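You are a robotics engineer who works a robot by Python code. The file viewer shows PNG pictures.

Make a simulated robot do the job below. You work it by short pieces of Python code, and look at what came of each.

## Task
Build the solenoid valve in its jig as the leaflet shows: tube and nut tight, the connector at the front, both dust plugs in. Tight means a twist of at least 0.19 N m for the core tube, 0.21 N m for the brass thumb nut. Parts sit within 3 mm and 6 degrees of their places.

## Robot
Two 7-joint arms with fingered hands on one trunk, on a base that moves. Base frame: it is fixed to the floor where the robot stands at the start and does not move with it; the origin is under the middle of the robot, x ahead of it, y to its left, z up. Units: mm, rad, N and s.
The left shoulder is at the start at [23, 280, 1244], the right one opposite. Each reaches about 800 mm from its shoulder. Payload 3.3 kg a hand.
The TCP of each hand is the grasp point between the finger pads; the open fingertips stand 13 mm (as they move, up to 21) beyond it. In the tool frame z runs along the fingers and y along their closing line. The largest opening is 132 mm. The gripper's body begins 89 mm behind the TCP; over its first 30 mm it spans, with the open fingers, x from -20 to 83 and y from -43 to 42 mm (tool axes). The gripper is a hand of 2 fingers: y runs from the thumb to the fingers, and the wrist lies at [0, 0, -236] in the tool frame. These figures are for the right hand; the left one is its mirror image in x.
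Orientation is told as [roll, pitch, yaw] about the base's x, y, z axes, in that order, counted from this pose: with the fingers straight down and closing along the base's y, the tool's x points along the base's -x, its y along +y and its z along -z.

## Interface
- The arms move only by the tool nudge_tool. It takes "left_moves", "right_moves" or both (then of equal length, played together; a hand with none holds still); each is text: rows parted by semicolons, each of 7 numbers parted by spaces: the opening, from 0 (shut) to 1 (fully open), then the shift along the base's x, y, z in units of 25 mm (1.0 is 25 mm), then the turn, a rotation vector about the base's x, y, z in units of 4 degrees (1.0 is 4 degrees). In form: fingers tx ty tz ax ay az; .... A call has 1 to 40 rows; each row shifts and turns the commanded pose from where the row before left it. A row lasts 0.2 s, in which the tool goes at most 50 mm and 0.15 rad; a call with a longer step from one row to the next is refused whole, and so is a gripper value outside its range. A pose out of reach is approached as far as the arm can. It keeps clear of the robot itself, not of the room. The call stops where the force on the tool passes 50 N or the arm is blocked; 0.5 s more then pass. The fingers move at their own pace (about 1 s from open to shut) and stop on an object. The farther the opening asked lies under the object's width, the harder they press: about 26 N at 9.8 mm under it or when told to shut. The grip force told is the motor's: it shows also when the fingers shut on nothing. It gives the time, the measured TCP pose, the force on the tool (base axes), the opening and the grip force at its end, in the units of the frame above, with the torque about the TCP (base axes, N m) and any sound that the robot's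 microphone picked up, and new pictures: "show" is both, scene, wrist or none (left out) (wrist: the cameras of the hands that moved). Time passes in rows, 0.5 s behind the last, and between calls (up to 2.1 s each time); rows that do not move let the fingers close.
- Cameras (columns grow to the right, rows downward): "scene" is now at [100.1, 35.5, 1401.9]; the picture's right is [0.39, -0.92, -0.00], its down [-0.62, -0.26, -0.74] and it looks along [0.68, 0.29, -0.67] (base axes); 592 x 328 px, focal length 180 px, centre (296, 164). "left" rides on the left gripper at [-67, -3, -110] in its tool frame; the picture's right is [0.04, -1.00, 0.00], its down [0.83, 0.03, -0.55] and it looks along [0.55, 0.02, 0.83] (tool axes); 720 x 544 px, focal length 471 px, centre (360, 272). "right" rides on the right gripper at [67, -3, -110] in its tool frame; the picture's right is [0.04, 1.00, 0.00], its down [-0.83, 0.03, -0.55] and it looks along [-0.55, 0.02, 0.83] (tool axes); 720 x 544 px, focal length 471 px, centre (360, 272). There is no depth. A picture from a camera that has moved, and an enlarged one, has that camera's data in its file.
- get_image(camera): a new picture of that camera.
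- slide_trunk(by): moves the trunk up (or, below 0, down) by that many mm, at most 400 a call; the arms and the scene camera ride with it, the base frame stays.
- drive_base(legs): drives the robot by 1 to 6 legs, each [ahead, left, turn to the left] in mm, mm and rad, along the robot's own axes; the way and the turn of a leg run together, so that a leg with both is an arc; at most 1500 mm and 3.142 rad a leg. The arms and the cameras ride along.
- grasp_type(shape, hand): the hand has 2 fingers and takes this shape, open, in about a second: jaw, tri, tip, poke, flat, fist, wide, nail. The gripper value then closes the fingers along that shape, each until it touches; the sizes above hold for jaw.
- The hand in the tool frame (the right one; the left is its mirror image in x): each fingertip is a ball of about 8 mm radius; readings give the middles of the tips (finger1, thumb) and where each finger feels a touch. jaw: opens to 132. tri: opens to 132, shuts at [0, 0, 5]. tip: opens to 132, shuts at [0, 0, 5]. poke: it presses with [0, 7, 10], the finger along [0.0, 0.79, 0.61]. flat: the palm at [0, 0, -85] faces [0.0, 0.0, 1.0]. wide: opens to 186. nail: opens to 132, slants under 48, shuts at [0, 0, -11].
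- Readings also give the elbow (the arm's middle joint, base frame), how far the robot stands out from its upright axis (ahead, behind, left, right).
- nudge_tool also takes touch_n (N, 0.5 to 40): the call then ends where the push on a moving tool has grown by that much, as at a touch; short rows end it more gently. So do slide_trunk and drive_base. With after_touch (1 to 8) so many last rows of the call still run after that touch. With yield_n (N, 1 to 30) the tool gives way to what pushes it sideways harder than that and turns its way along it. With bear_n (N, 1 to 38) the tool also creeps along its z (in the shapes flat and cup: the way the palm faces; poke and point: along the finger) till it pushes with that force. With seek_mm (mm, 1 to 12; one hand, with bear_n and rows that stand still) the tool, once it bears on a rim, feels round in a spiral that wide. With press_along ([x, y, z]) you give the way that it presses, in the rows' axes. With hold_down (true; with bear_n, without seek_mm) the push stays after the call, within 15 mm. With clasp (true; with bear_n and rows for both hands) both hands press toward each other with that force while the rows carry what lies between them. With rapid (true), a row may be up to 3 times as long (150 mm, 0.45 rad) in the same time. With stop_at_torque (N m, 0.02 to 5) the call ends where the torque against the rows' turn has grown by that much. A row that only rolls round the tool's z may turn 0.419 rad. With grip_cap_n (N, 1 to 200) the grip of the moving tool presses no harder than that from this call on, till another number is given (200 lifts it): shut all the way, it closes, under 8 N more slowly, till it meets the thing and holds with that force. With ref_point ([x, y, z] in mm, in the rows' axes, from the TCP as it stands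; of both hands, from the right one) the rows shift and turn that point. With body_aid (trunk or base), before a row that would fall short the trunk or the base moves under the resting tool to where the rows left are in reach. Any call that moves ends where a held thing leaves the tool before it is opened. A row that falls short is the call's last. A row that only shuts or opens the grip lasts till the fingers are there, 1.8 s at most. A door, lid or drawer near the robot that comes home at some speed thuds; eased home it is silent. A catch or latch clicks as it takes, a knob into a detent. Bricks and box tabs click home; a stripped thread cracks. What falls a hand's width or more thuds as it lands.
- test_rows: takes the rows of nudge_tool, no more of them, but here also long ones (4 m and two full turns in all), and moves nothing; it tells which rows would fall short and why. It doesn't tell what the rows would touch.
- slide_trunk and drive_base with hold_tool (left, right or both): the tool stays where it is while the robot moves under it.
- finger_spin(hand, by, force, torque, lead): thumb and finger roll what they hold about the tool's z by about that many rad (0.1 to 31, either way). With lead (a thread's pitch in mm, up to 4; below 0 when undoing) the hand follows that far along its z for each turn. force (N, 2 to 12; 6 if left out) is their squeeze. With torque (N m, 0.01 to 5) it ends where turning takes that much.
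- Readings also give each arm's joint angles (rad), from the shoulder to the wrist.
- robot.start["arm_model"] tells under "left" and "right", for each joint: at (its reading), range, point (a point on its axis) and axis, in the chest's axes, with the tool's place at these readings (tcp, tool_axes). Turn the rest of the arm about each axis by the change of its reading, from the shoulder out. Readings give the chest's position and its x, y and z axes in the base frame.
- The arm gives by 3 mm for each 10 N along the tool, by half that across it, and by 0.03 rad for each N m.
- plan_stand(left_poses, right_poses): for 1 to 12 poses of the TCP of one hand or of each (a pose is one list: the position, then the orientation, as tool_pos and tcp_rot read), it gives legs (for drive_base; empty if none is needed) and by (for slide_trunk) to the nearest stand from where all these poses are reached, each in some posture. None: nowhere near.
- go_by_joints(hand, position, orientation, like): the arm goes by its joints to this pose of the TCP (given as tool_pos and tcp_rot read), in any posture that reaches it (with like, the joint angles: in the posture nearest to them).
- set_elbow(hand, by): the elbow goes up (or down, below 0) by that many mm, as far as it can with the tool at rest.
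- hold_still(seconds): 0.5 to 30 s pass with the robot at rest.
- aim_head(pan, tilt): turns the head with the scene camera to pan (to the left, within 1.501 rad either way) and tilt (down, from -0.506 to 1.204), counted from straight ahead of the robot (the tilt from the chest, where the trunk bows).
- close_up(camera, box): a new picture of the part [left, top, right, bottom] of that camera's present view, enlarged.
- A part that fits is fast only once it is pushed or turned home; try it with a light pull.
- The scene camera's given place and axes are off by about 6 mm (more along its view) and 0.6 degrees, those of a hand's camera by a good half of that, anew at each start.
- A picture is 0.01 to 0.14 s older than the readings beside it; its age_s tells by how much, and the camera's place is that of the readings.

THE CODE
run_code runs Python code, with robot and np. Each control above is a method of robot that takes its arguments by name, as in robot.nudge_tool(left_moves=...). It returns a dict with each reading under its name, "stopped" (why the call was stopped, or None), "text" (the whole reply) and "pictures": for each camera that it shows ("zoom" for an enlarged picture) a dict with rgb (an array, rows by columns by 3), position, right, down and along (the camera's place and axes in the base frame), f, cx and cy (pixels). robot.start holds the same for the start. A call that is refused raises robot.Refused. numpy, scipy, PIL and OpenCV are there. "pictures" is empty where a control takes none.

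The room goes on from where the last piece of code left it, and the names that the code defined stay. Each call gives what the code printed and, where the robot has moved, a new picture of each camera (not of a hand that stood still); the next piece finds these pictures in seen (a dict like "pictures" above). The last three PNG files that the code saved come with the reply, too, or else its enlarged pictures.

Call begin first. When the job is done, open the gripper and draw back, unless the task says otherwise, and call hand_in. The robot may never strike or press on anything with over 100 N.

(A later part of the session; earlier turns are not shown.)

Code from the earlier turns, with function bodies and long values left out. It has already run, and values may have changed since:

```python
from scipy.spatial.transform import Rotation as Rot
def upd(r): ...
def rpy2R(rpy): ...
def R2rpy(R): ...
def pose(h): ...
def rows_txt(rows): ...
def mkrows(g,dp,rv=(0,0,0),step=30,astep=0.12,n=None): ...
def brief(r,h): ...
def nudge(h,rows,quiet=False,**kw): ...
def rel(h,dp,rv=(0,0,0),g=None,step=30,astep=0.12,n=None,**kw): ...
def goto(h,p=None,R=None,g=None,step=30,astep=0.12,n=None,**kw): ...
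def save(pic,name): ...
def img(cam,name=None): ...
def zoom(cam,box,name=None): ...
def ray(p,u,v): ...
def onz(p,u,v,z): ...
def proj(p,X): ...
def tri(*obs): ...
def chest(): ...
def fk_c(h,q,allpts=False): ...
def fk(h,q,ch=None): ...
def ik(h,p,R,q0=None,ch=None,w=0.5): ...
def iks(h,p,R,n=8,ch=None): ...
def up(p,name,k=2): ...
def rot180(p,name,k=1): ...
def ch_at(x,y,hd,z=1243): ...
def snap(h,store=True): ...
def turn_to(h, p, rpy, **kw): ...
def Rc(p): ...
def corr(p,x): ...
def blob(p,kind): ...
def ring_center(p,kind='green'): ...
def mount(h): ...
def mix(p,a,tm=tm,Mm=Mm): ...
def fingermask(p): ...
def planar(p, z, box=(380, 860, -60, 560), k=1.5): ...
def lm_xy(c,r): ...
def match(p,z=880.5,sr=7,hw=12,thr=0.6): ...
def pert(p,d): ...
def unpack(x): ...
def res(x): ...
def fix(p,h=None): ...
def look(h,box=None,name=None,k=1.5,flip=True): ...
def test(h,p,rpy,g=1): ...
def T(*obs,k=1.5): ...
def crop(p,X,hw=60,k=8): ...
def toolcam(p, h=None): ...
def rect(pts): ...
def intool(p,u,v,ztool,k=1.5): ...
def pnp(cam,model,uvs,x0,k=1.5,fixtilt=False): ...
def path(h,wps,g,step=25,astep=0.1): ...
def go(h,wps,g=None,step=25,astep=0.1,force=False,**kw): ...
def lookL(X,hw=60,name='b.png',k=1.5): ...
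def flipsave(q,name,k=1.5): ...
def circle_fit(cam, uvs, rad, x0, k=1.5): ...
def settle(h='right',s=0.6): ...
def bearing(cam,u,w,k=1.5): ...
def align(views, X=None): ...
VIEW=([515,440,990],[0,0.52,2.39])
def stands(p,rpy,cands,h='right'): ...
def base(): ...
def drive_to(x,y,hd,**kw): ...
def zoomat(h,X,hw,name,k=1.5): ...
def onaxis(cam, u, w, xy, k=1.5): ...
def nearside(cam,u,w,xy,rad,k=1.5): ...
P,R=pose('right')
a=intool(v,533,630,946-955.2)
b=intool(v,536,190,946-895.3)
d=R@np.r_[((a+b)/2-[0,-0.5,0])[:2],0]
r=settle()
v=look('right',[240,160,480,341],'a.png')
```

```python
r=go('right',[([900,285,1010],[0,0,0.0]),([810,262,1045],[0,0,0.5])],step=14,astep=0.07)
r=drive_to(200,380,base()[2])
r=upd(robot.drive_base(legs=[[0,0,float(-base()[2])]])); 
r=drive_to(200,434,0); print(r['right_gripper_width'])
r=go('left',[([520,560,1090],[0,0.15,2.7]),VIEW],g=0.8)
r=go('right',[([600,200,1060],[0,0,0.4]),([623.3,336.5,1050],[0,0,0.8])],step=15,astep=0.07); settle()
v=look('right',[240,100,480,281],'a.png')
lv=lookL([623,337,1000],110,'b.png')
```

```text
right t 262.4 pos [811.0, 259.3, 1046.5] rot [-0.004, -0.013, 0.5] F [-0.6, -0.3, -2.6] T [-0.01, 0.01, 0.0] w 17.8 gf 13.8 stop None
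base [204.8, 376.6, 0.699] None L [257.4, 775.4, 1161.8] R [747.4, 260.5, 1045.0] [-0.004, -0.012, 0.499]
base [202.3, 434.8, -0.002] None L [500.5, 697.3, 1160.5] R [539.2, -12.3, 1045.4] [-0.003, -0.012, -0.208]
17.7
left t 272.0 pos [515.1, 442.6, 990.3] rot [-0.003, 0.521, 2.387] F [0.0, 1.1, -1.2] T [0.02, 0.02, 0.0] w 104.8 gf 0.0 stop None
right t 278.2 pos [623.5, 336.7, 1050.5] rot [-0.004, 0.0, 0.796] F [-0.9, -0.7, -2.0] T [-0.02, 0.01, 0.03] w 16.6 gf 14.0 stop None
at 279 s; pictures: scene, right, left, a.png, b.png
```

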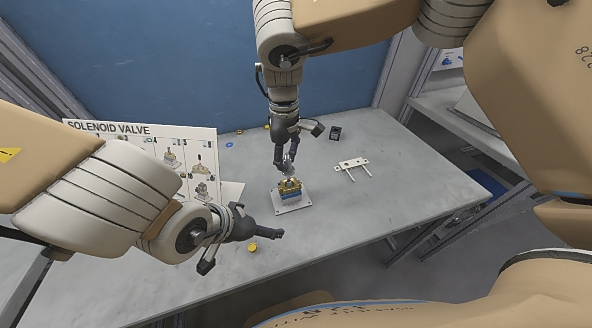

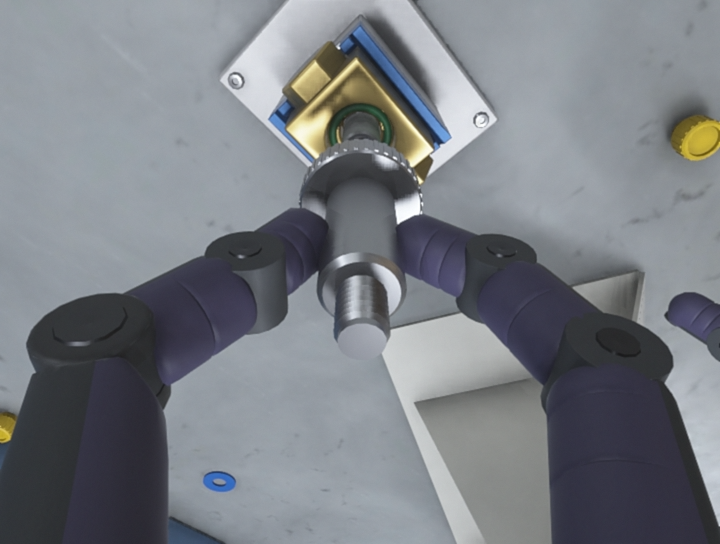

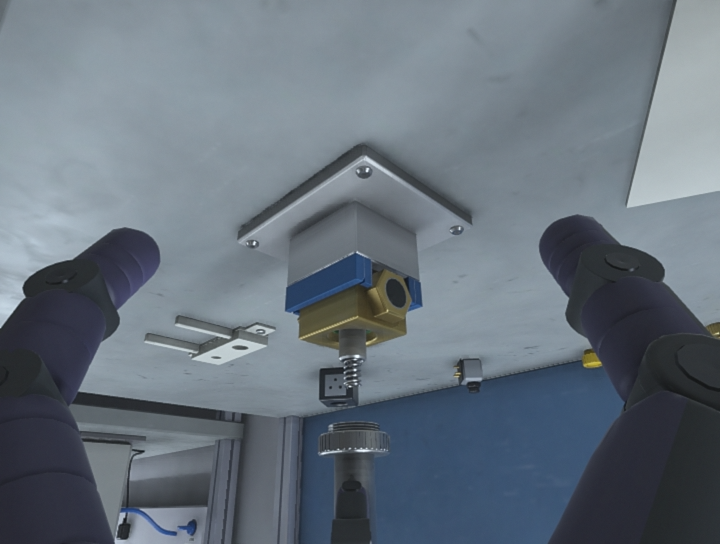

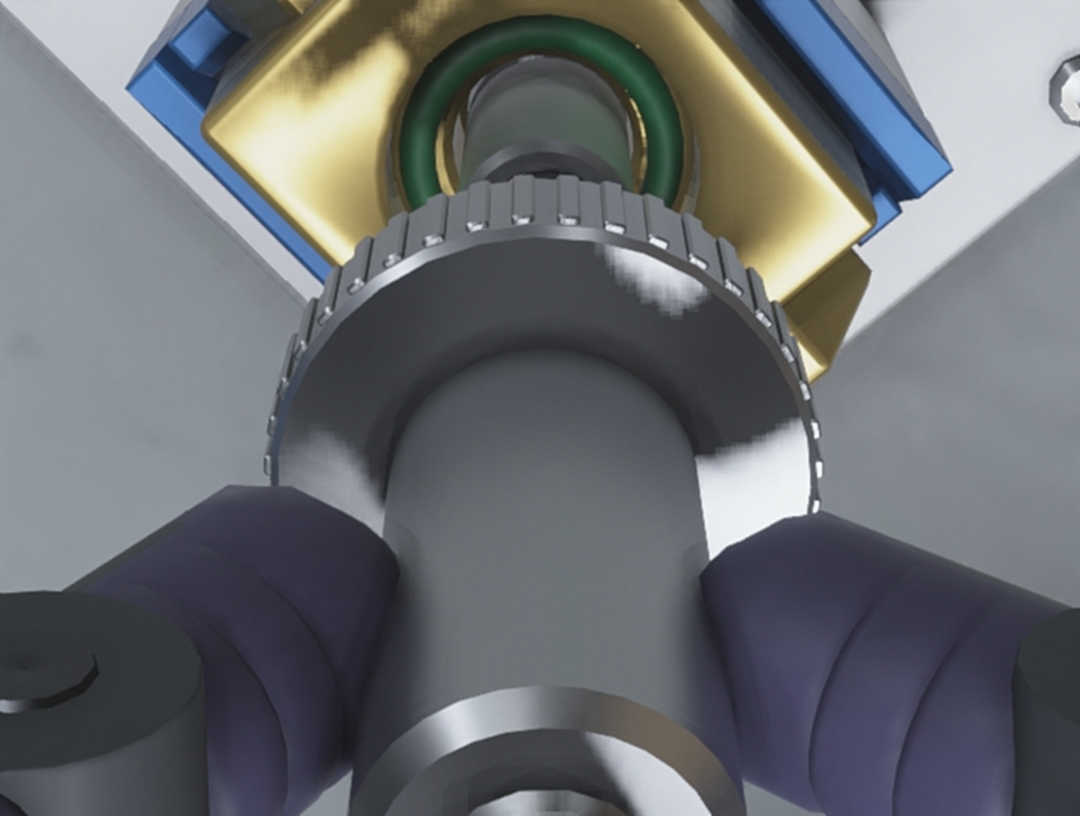

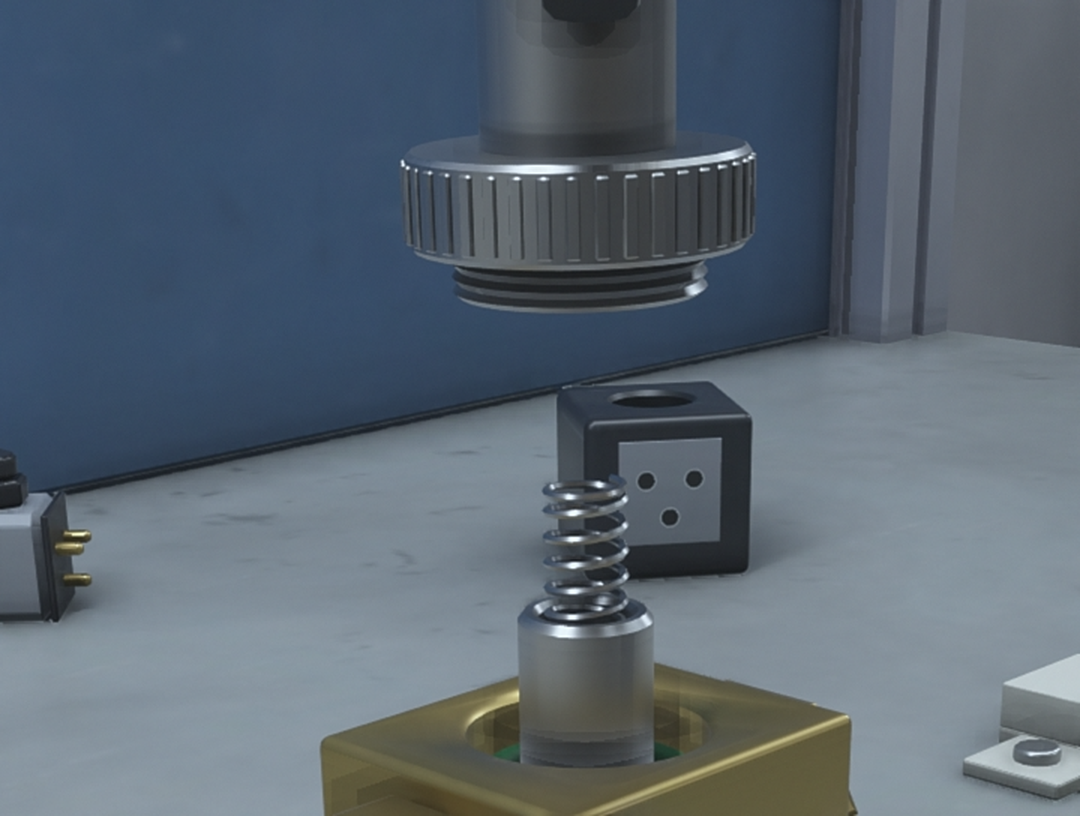

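```python
vf=look('right',[300,270,420,361],'c.png')
d_lo=align([(v,(543.5,465),(541.5,160)),(lv,(580.5,285),(586,733))]); print(d_lo)
d_hi=align([(v,(548,816),(541.5,160)),(lv,(578,20),(586,733))]); print(d_hi)
lv2=lookL([623,337,1060],110,'b.png')
```

```text
lateral offsets [-0.55  0.19]
[ 0.52  -0.256]
lateral offsets [-1.02  0.37]
[ 0.97 -0.46]
Traceback (most recent call last):
  File "code73", line 4, in <module>
    lv2=lookL([623,337,1060],110,'b.png')
  File "code40", line 2, in lookL
    p=img('left'); c=proj(p,X); q=look('left',[c[0]-hw,c[1]-hw*0.755,c[0]+hw,c[1]+hw*0.755])
                                  ~~~~^^^^^^^^^^^^^^^^^^^^^^^^^^^^^^^^^^^^^^^^^^^^^^^^^^^^^^
  File "code23", line 9, in look
    p=img(h) if box is None else zoom(h,box)
                                 ~~~~^^^^^^^
  File "code2", line 42, in zoom
    p=robot.close_up(camera=cam,box=[int(b) for b in box])['pictures']['zoom']
      ~~~~~~~~~~~~~~^^^^^^^^^^^^^^^^^^^^^^^^^^^^^^^^^^^^^^
Refused: 609 is not a number from 0 to 544
at 279 s; pictures: c.png
```

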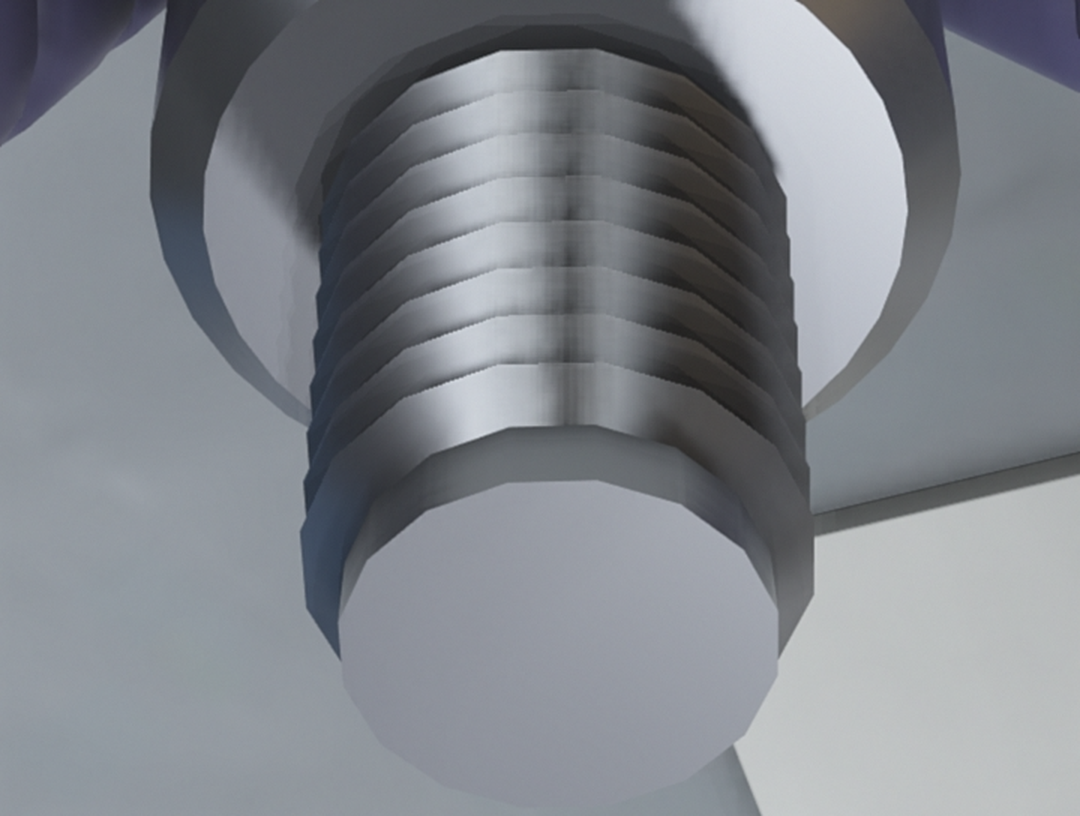

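```python
def clampbox(h,c,hw):
    W,H=(592,328) if h=='scene' else (720,544); hh=hw*H/W
    x=min(max(c[0],hw),W-hw); y=min(max(c[1],hh),H-hh); return [x-hw,y-hh,x+hw,y+hh]
def lookL(X,hw=60,name='b.png',k=1.5):
    p=img('left'); return flipsave(look('left',clampbox('left',proj(p,X),hw)),name,k)
def zoomat(h,X,hw,name,k=1.5):
    p=look(h); return look(h,clampbox(h,proj(p,X),hw),name,k)
d_top=align([(vf,(559,640),(559,640))]+[]) 
b1=bearing(vf,559,640); b2=bearing(v,541.5,160); print('top lateral',(b2-b1)*67)
# lean of the tube: its top must go by (d_hi-d_lo) over about 45 mm
lean=(d_hi-d_lo)/45; rv=np.array([-lean[1],lean[0],0]); print(rv)
r=rel('right',[d_lo[0],d_lo[1],-32],rv,n=8,ref_point=[0,0,-42],touch_n=2); settle()
v=look('right',[240,100,480,281],'a.png')
lv=lookL([623,337,980],90,'b.png')
```

```text
lateral offsets [0.]
top lateral -1.1986143831648062
[0.005 0.01  0.   ]
right t 280.8 pos [622.8, 337.3, 1018.7] rot [0.003, 0.007, 0.796] F [0.6, -0.5, -0.4] T [0.0, 0.0, -0.01] w 16.6 gf 14.4 stop None
at 281 s; pictures: scene, right, a.png, b.png
```

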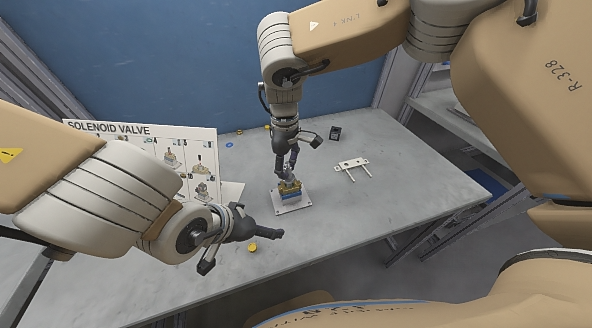

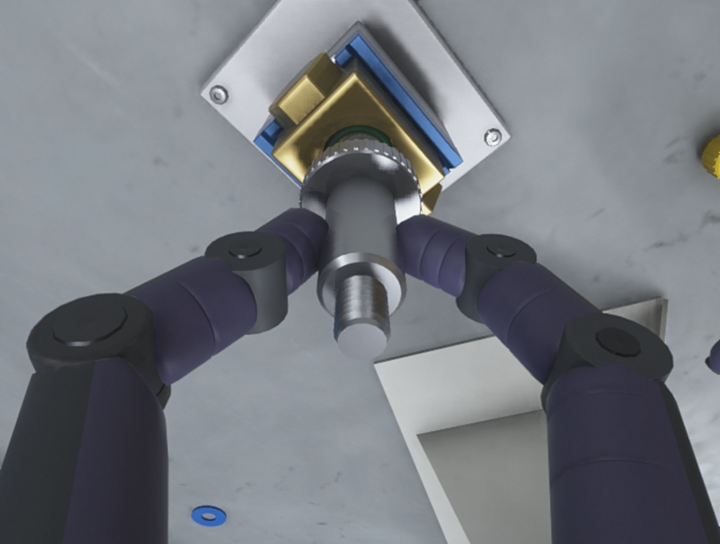

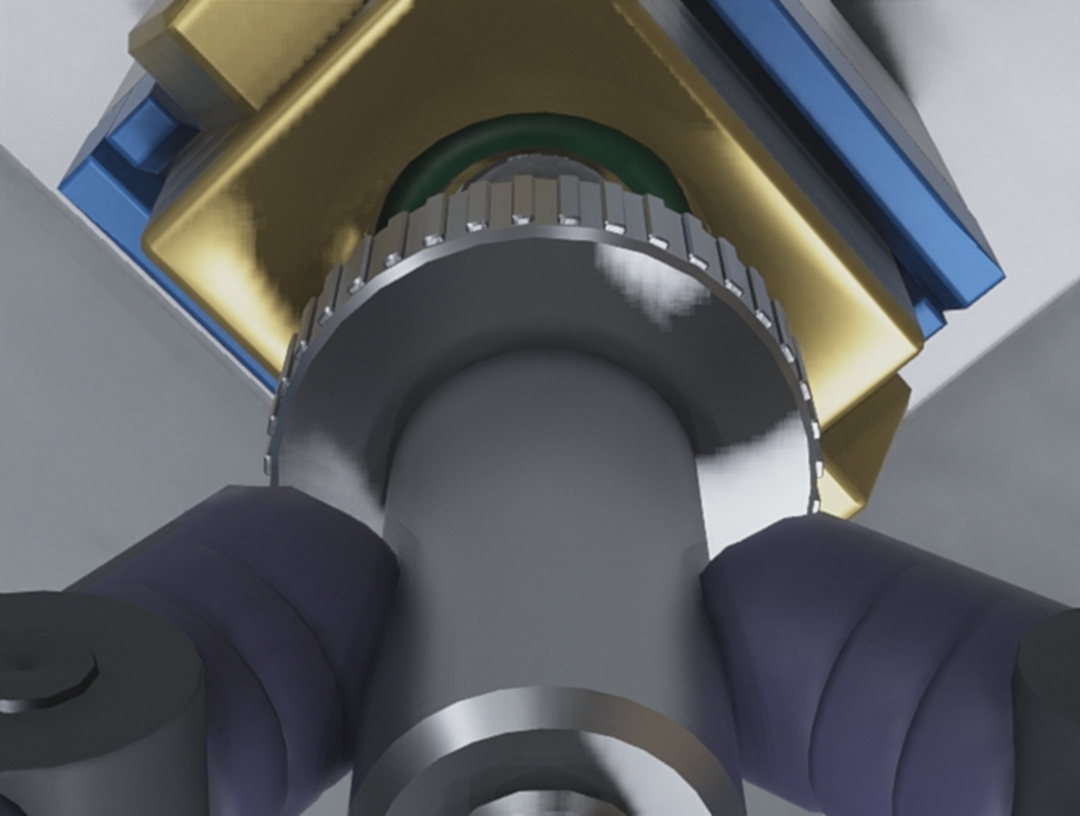

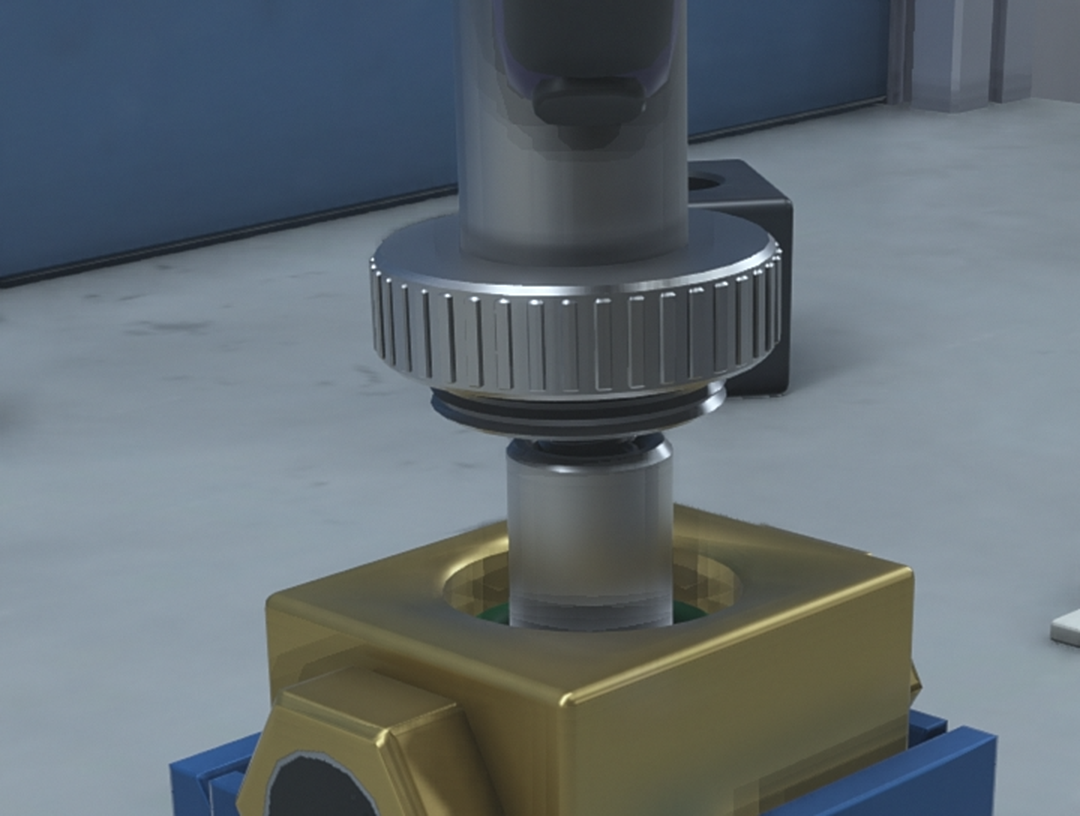

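```python
mid=(onz(v,142/1.5,243/1.5,956.3)+onz(v,925/1.5,345/1.5,956.3))/2; muv=proj(v,mid)*1.5; print(mid,muv)
d=align([(v,(543.5,465),muv),(lv,(579,400),(592.5,560))]); print(d)
r=rel('right',[d[0]*0.85,d[1]*0.85,-2],n=2); settle()
v=look('right',[240,100,480,281],'a.png')
lv=lookL([623,337,980],90,'b.png')
```

```text
[623.065 335.898 956.3  ] [538.926 294.707]
lateral offsets [-0.31 -1.04]
[-0.479 -1.002]
right t 282.1 pos [623.3, 336.0, 1015.7] rot [0.012, 0.008, 0.796] F [0.5, -0.1, -1.3] T [0.0, 0.05, 0.0] w 16.6 gf 14.1 stop None
at 283 s; pictures: scene, a.png, b.png
```

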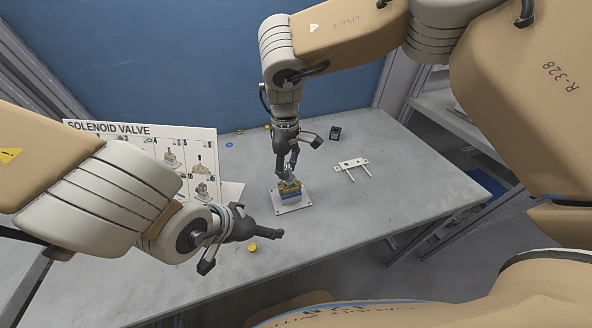

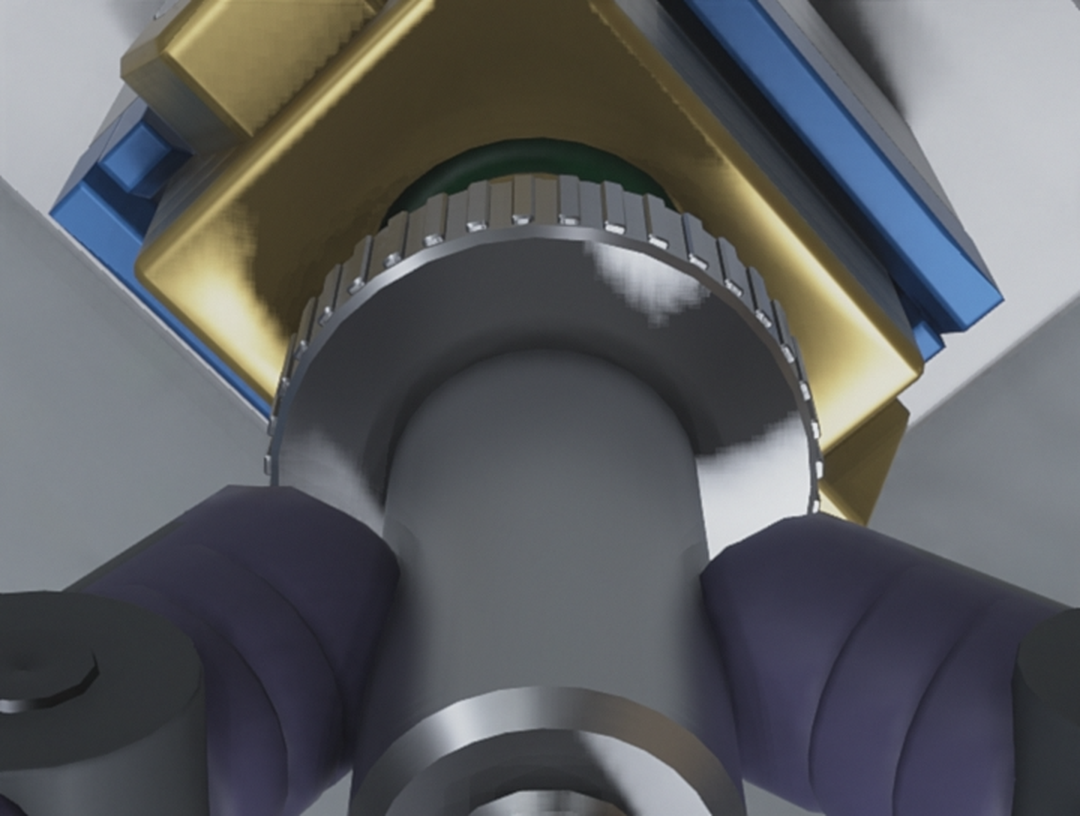

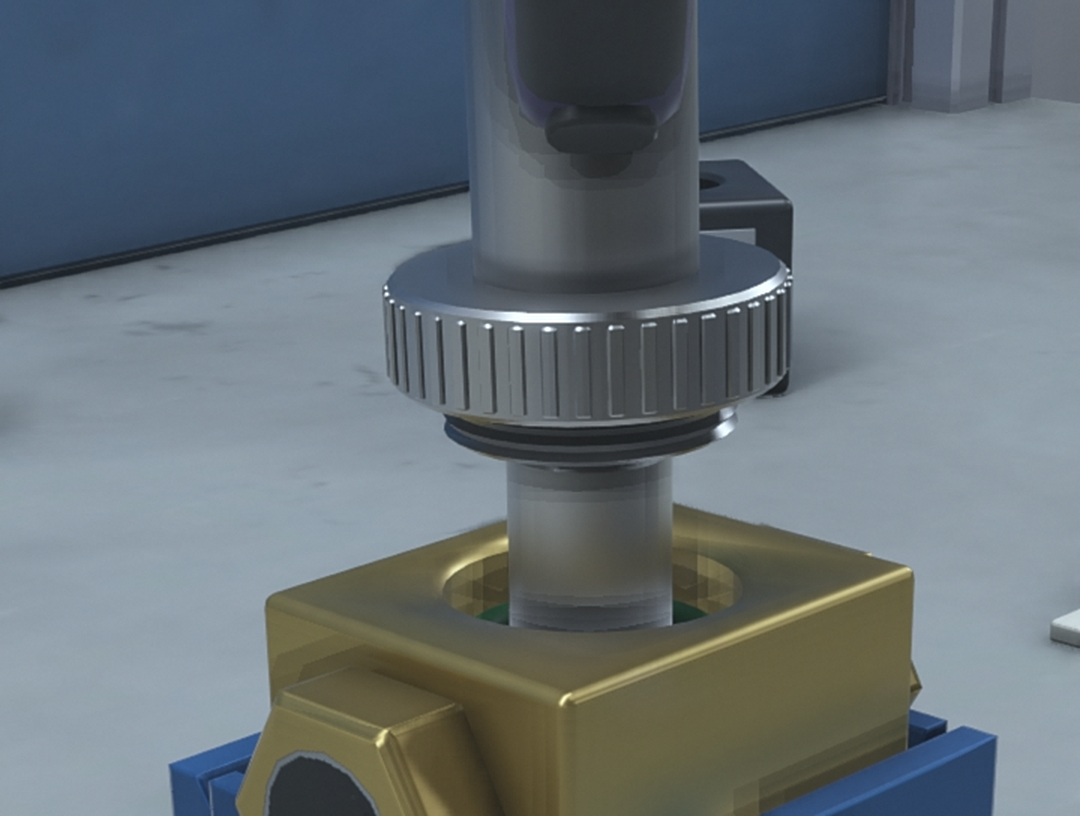

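```python
r=rel('right',[0.25,-0.25,-24],step=1.5,touch_n=3); r=settle(); brief(r,'right'); print(r['right_mean force'])
v=look('right',[240,100,480,281],'a.png')
lv=lookL([623,337,970],90,'b.png')
```

```text
right t 285.9 pos [622.5, 334.8, 1001.8] rot [0.016, 0.01, 0.796] F [-1.3, -1.0, -1.7] T [0.04, 0.04, -0.02] w 16.6 gf 13.9 stop stopped in row 14 (right hand): the force on the tool changed by as much as was asked; the commanded pose now lies on the row's line, as far along as the tool got
right t 286.5 pos [622.6, 334.8, 1001.8] rot [0.016, 0.01, 0.796] F [-2.2, -0.9, -1.3] T [0.02, 0.03, 0.01] w 16.6 gf 14.2 stop None
[-1.41, -0.72, -1.46]
at 287 s; pictures: scene, right, a.png, b.png
```

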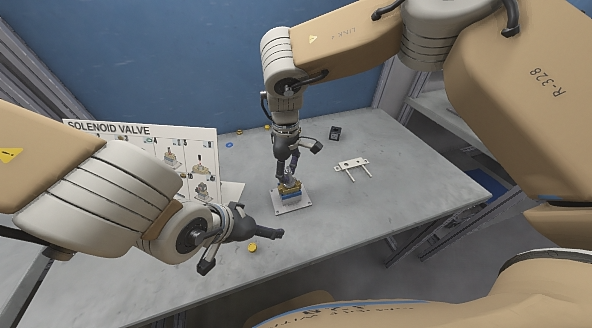

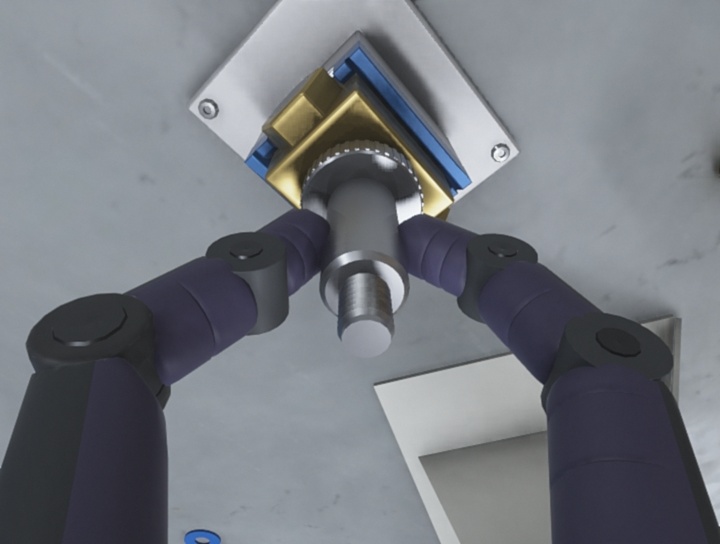

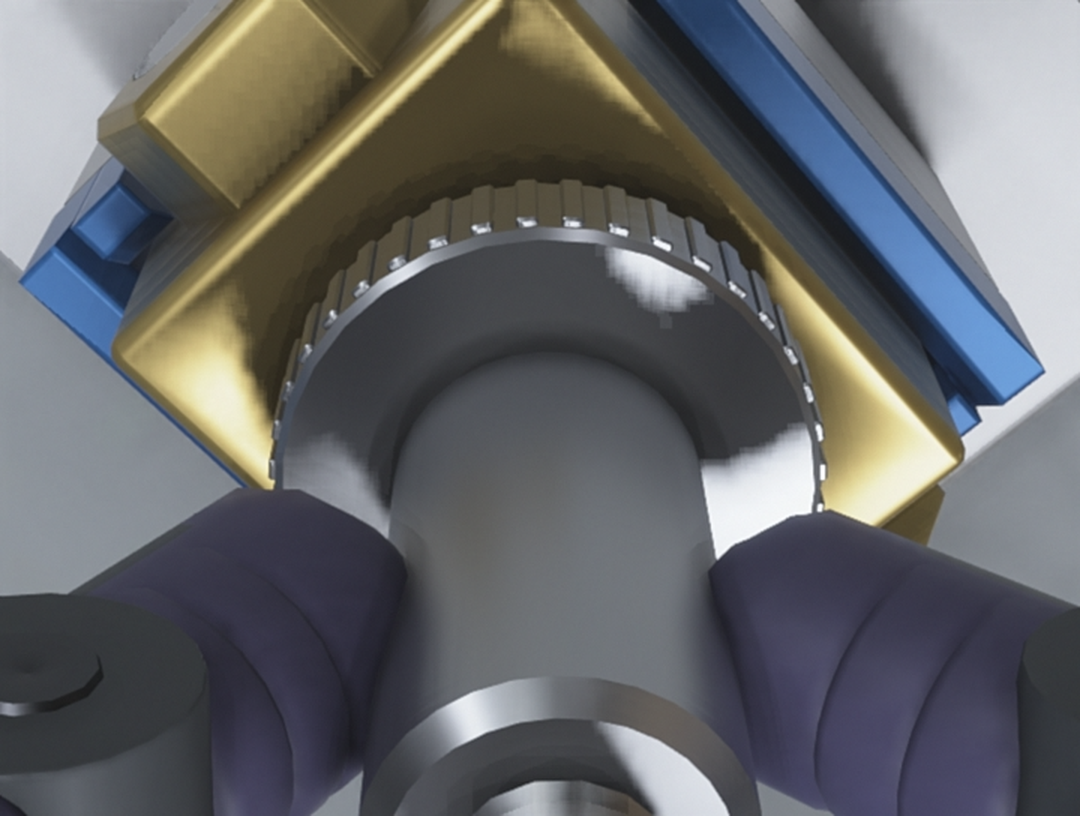

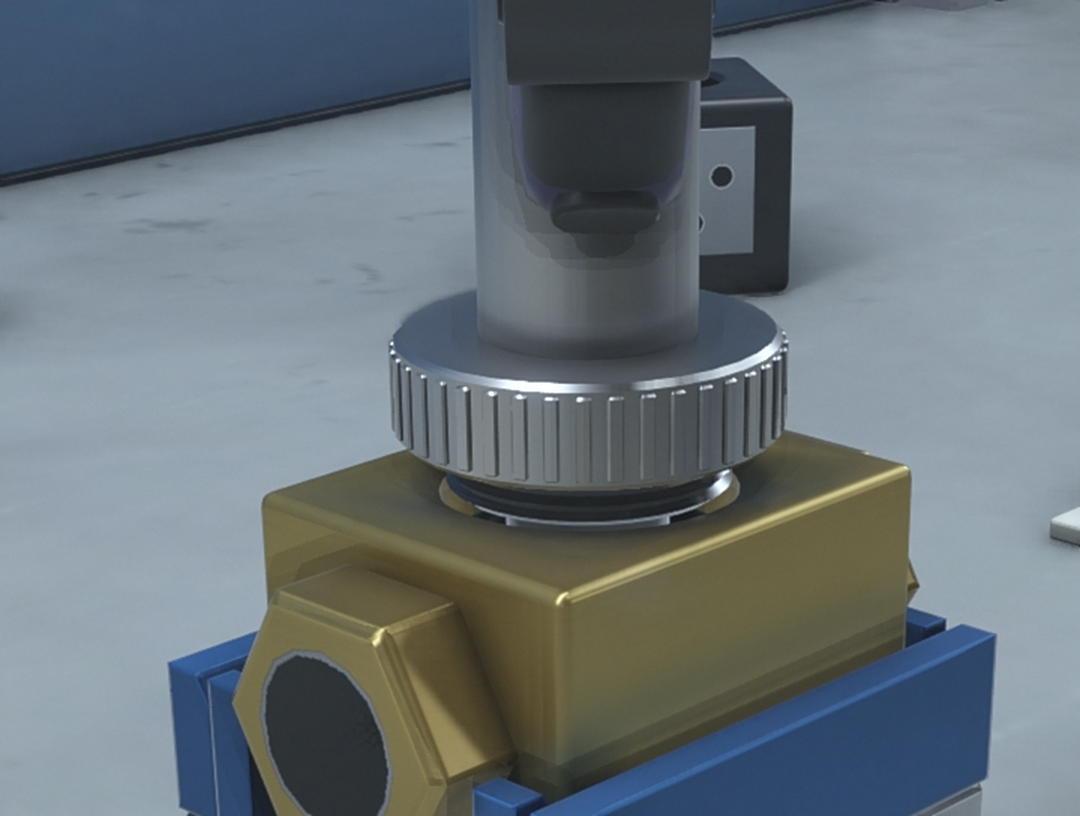

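```python
P,R=pose('right'); rv=Rot.from_matrix(rpy2R([0,0,0.796])@R.T).as_rotvec()
r=rel('right',[-0.2,-0.1,0],rv*0.8,n=3); r=settle(); brief(r,'right'); print(r['right_mean force'])
r=nudge('right',[[0,0,0,0,0,0,0]]*10,bear_n=3); print(r['right_mean force']); print([l for l in r['text'].split('\n') if 'sound' in l or 'heard' in l])
lv=lookL([623,337,970],90,'b.png'); print(r['text'][-900:])
```

```text
right t 287.2 pos [622.3, 335.0, 1002.0] rot [0.001, 0.002, 0.798] F [-0.3, -0.9, -2.1] T [0.06, 0.03, 0.01] w 16.5 gf 13.6 stop None
right t 287.8 pos [622.2, 335.1, 1002.0] rot [0.001, 0.002, 0.798] F [1.1, -1.3, -2.8] T [0.04, 0.0, 0.01] w 16.5 gf 13.7 stop None
[-0.01, -1.62, -2.23]
right t 290.0 pos [622.2, 335.1, 1001.6] rot [0.001, 0.002, 0.798] F [-1.9, -1.7, 2.4] T [0.02, 0.03, 0.01] w 16.4 gf 14.2 stop None
[-0.21, -1.58, 1.67]
[]
, -1.958, 2.299, -0.92, -0.379, 1.487]
left_elbow: [485.2, 687.8, 1373.8]
right_tool_pos: [622.2, 335.1, 1001.6]
right_tcp_rot: [0.001, 0.002, 0.798]
right_ft_force: [-1.9, -1.7, 2.4]
right_mean force: [-0.21, -1.58, 1.67]
right_wrist_torque: [0.02, 0.03, 0.01]
right_gripper_width: 16.4
right_gripper_force: 14.2
right_shape: tip
right_fingertips: [[0.3, 15.5, 4.3], [-0.1, -16.2, 4.2]]
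right_touch: [[-1.2, 9.6, 5.2], [0.2, -10.0, 3.9]]
right_joint angles: [2.075, -0.002, -2.128, 1.447, -1.075, 0.552, 0.649]
right_elbow: [489.0, 177.4, 1365.0]
right joints allow a turn about the tool's z of: [2.443, -3.84]
trunk travel left (down, up): [-523.0, 238.0]
robot x, y, heading: [202.3, 434.7, -0.002]
stands out: [472.0, 312.0, 340.0, 344.0]
chest position: [209.8, 432.4, 1241.7]
chest axes: [[0.9998, -0.003, -0.0186], [0.003, 1.0, 0.0003], [0.0186, -0.0003, 0.9998]]
head pan, tilt: [-0.3, 0.799]
at 290 s; pictures: scene, b.png
```

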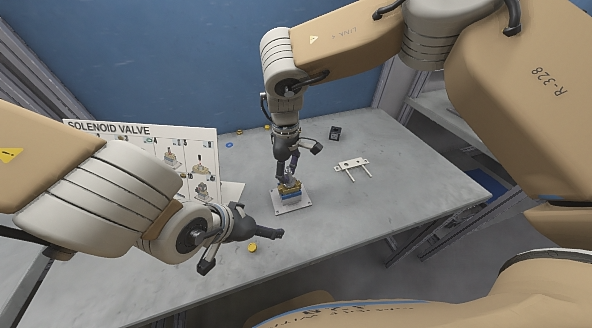

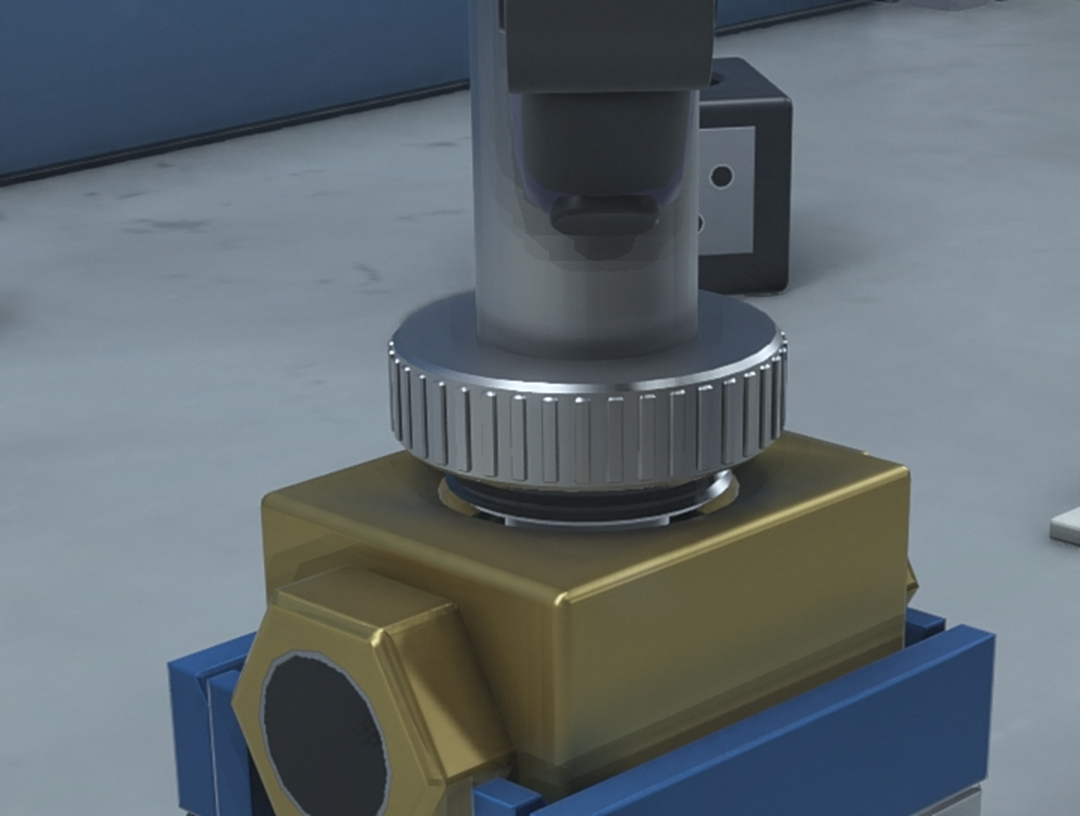

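```python
def extra(r):
    keys=[k for k in r.keys() if k not in ('text','pictures')]
    lines=r['text'].split('\n')
    std=('time','left_','right_','trunk travel','robot x','stands out','chest ','head pan')
    print([l for l in lines if not l.startswith(std)])
r=upd(robot.finger_spin(hand='right',by=6.28,force=8,torque=0.15,lead=1.5)); brief(r,'right'); extra(r)
v=look('right',[240,100,480,281],'a.png')
lv=lookL([623,337,970],90,'b.png')
```

```text
right t 325.2 pos [624.7, 336.3, 998.8] rot [-0.004, -0.002, 0.811] F [-0.3, -0.7, -0.1] T [-0.01, 0.0, -0.03] w 24.2 gf 0.0 stop None
['fingers rolled: 6.283', 'strokes: 5']
at 325 s; pictures: scene, right, a.png, b.png
```

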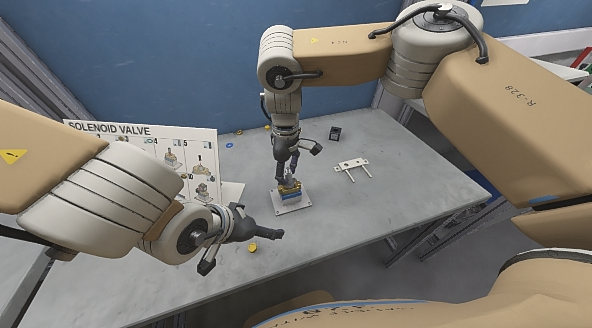

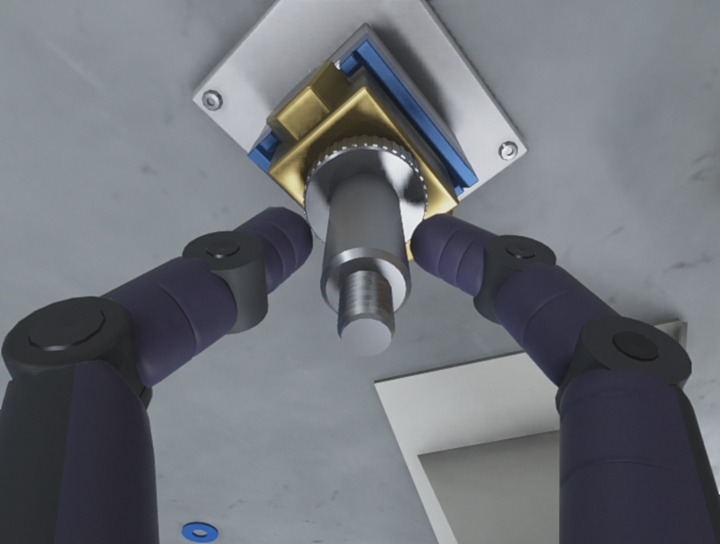

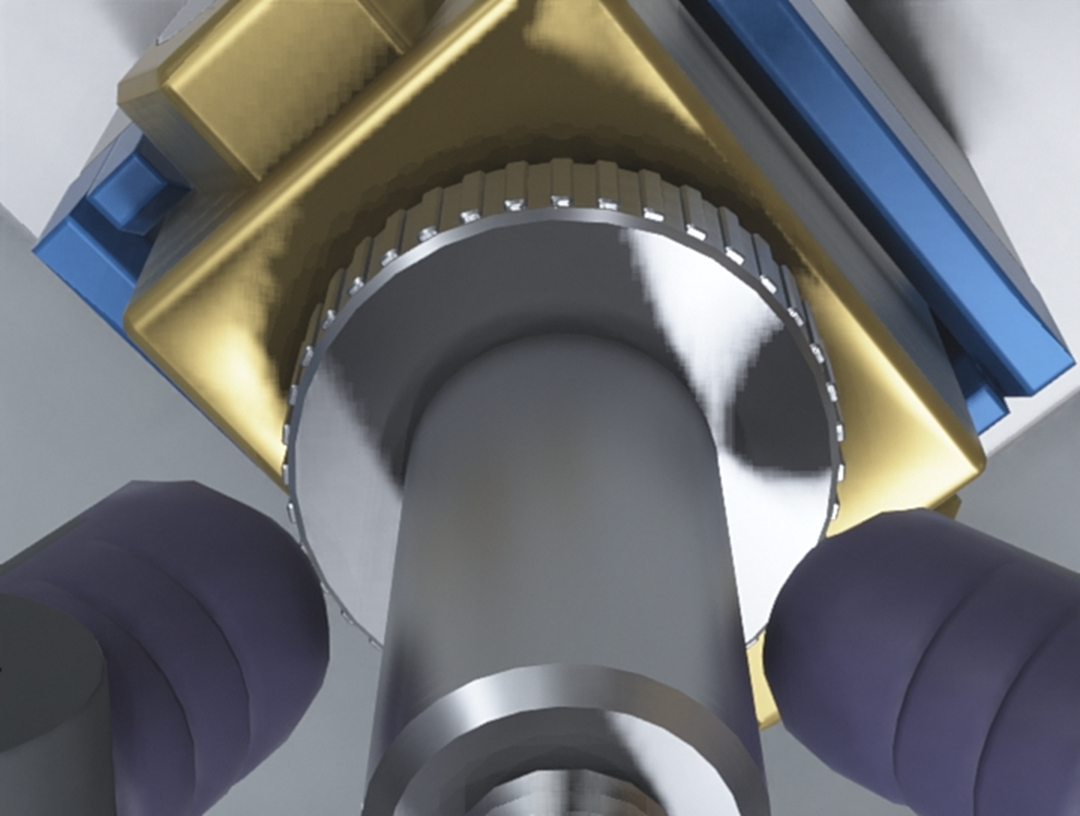

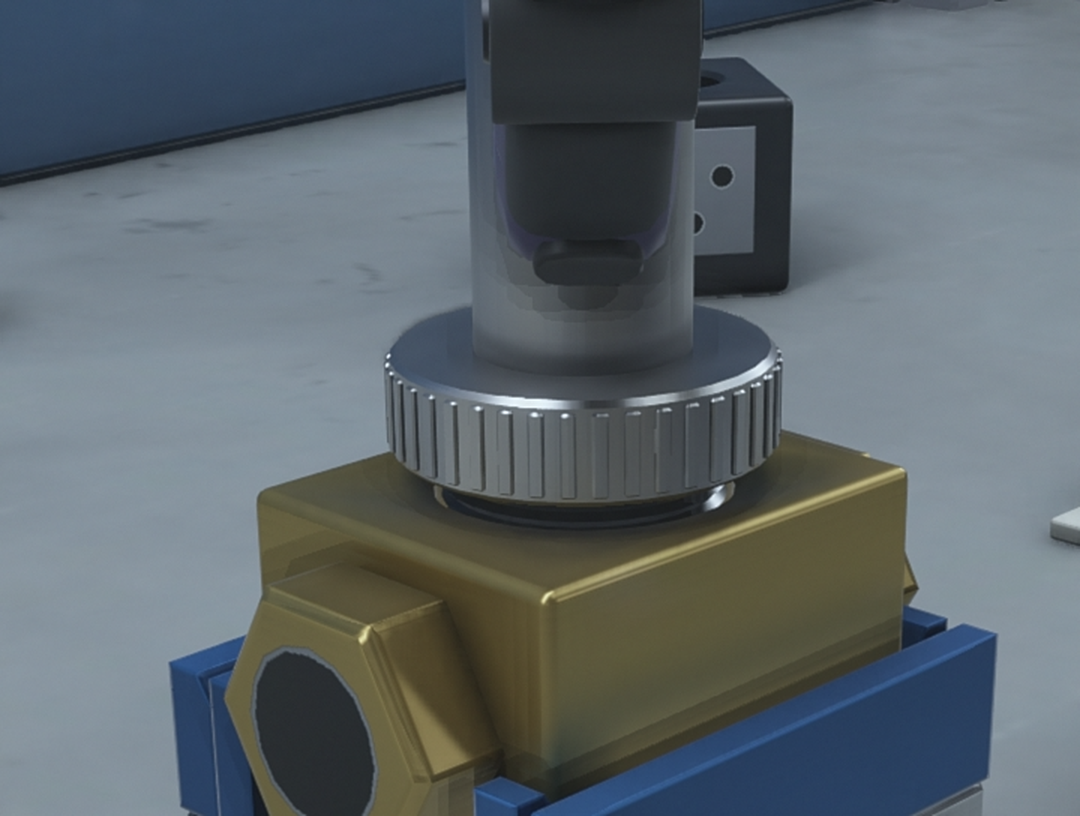

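```python
r=upd(robot.finger_spin(hand='right',by=25,force=10,torque=0.14,lead=1.5)); brief(r,'right'); extra(r)
v=look('right',[240,100,480,281],'a.png')
lv=lookL([623,337,970],90,'b.png')
```

```text
right t 394.8 pos [624.0, 337.2, 992.3] rot [-0.001, 0.004, -0.423] F [-1.0, 0.0, -0.6] T [-0.01, 0.01, -0.01] w 21.9 gf 0.0 stop the twist at the wrist rose to the torque asked for
['fingers rolled: 10.908', 'strokes: 10', 'stopped: the twist at the wrist rose to the torque asked for']
at 395 s; pictures: scene, right, a.png, b.png
```

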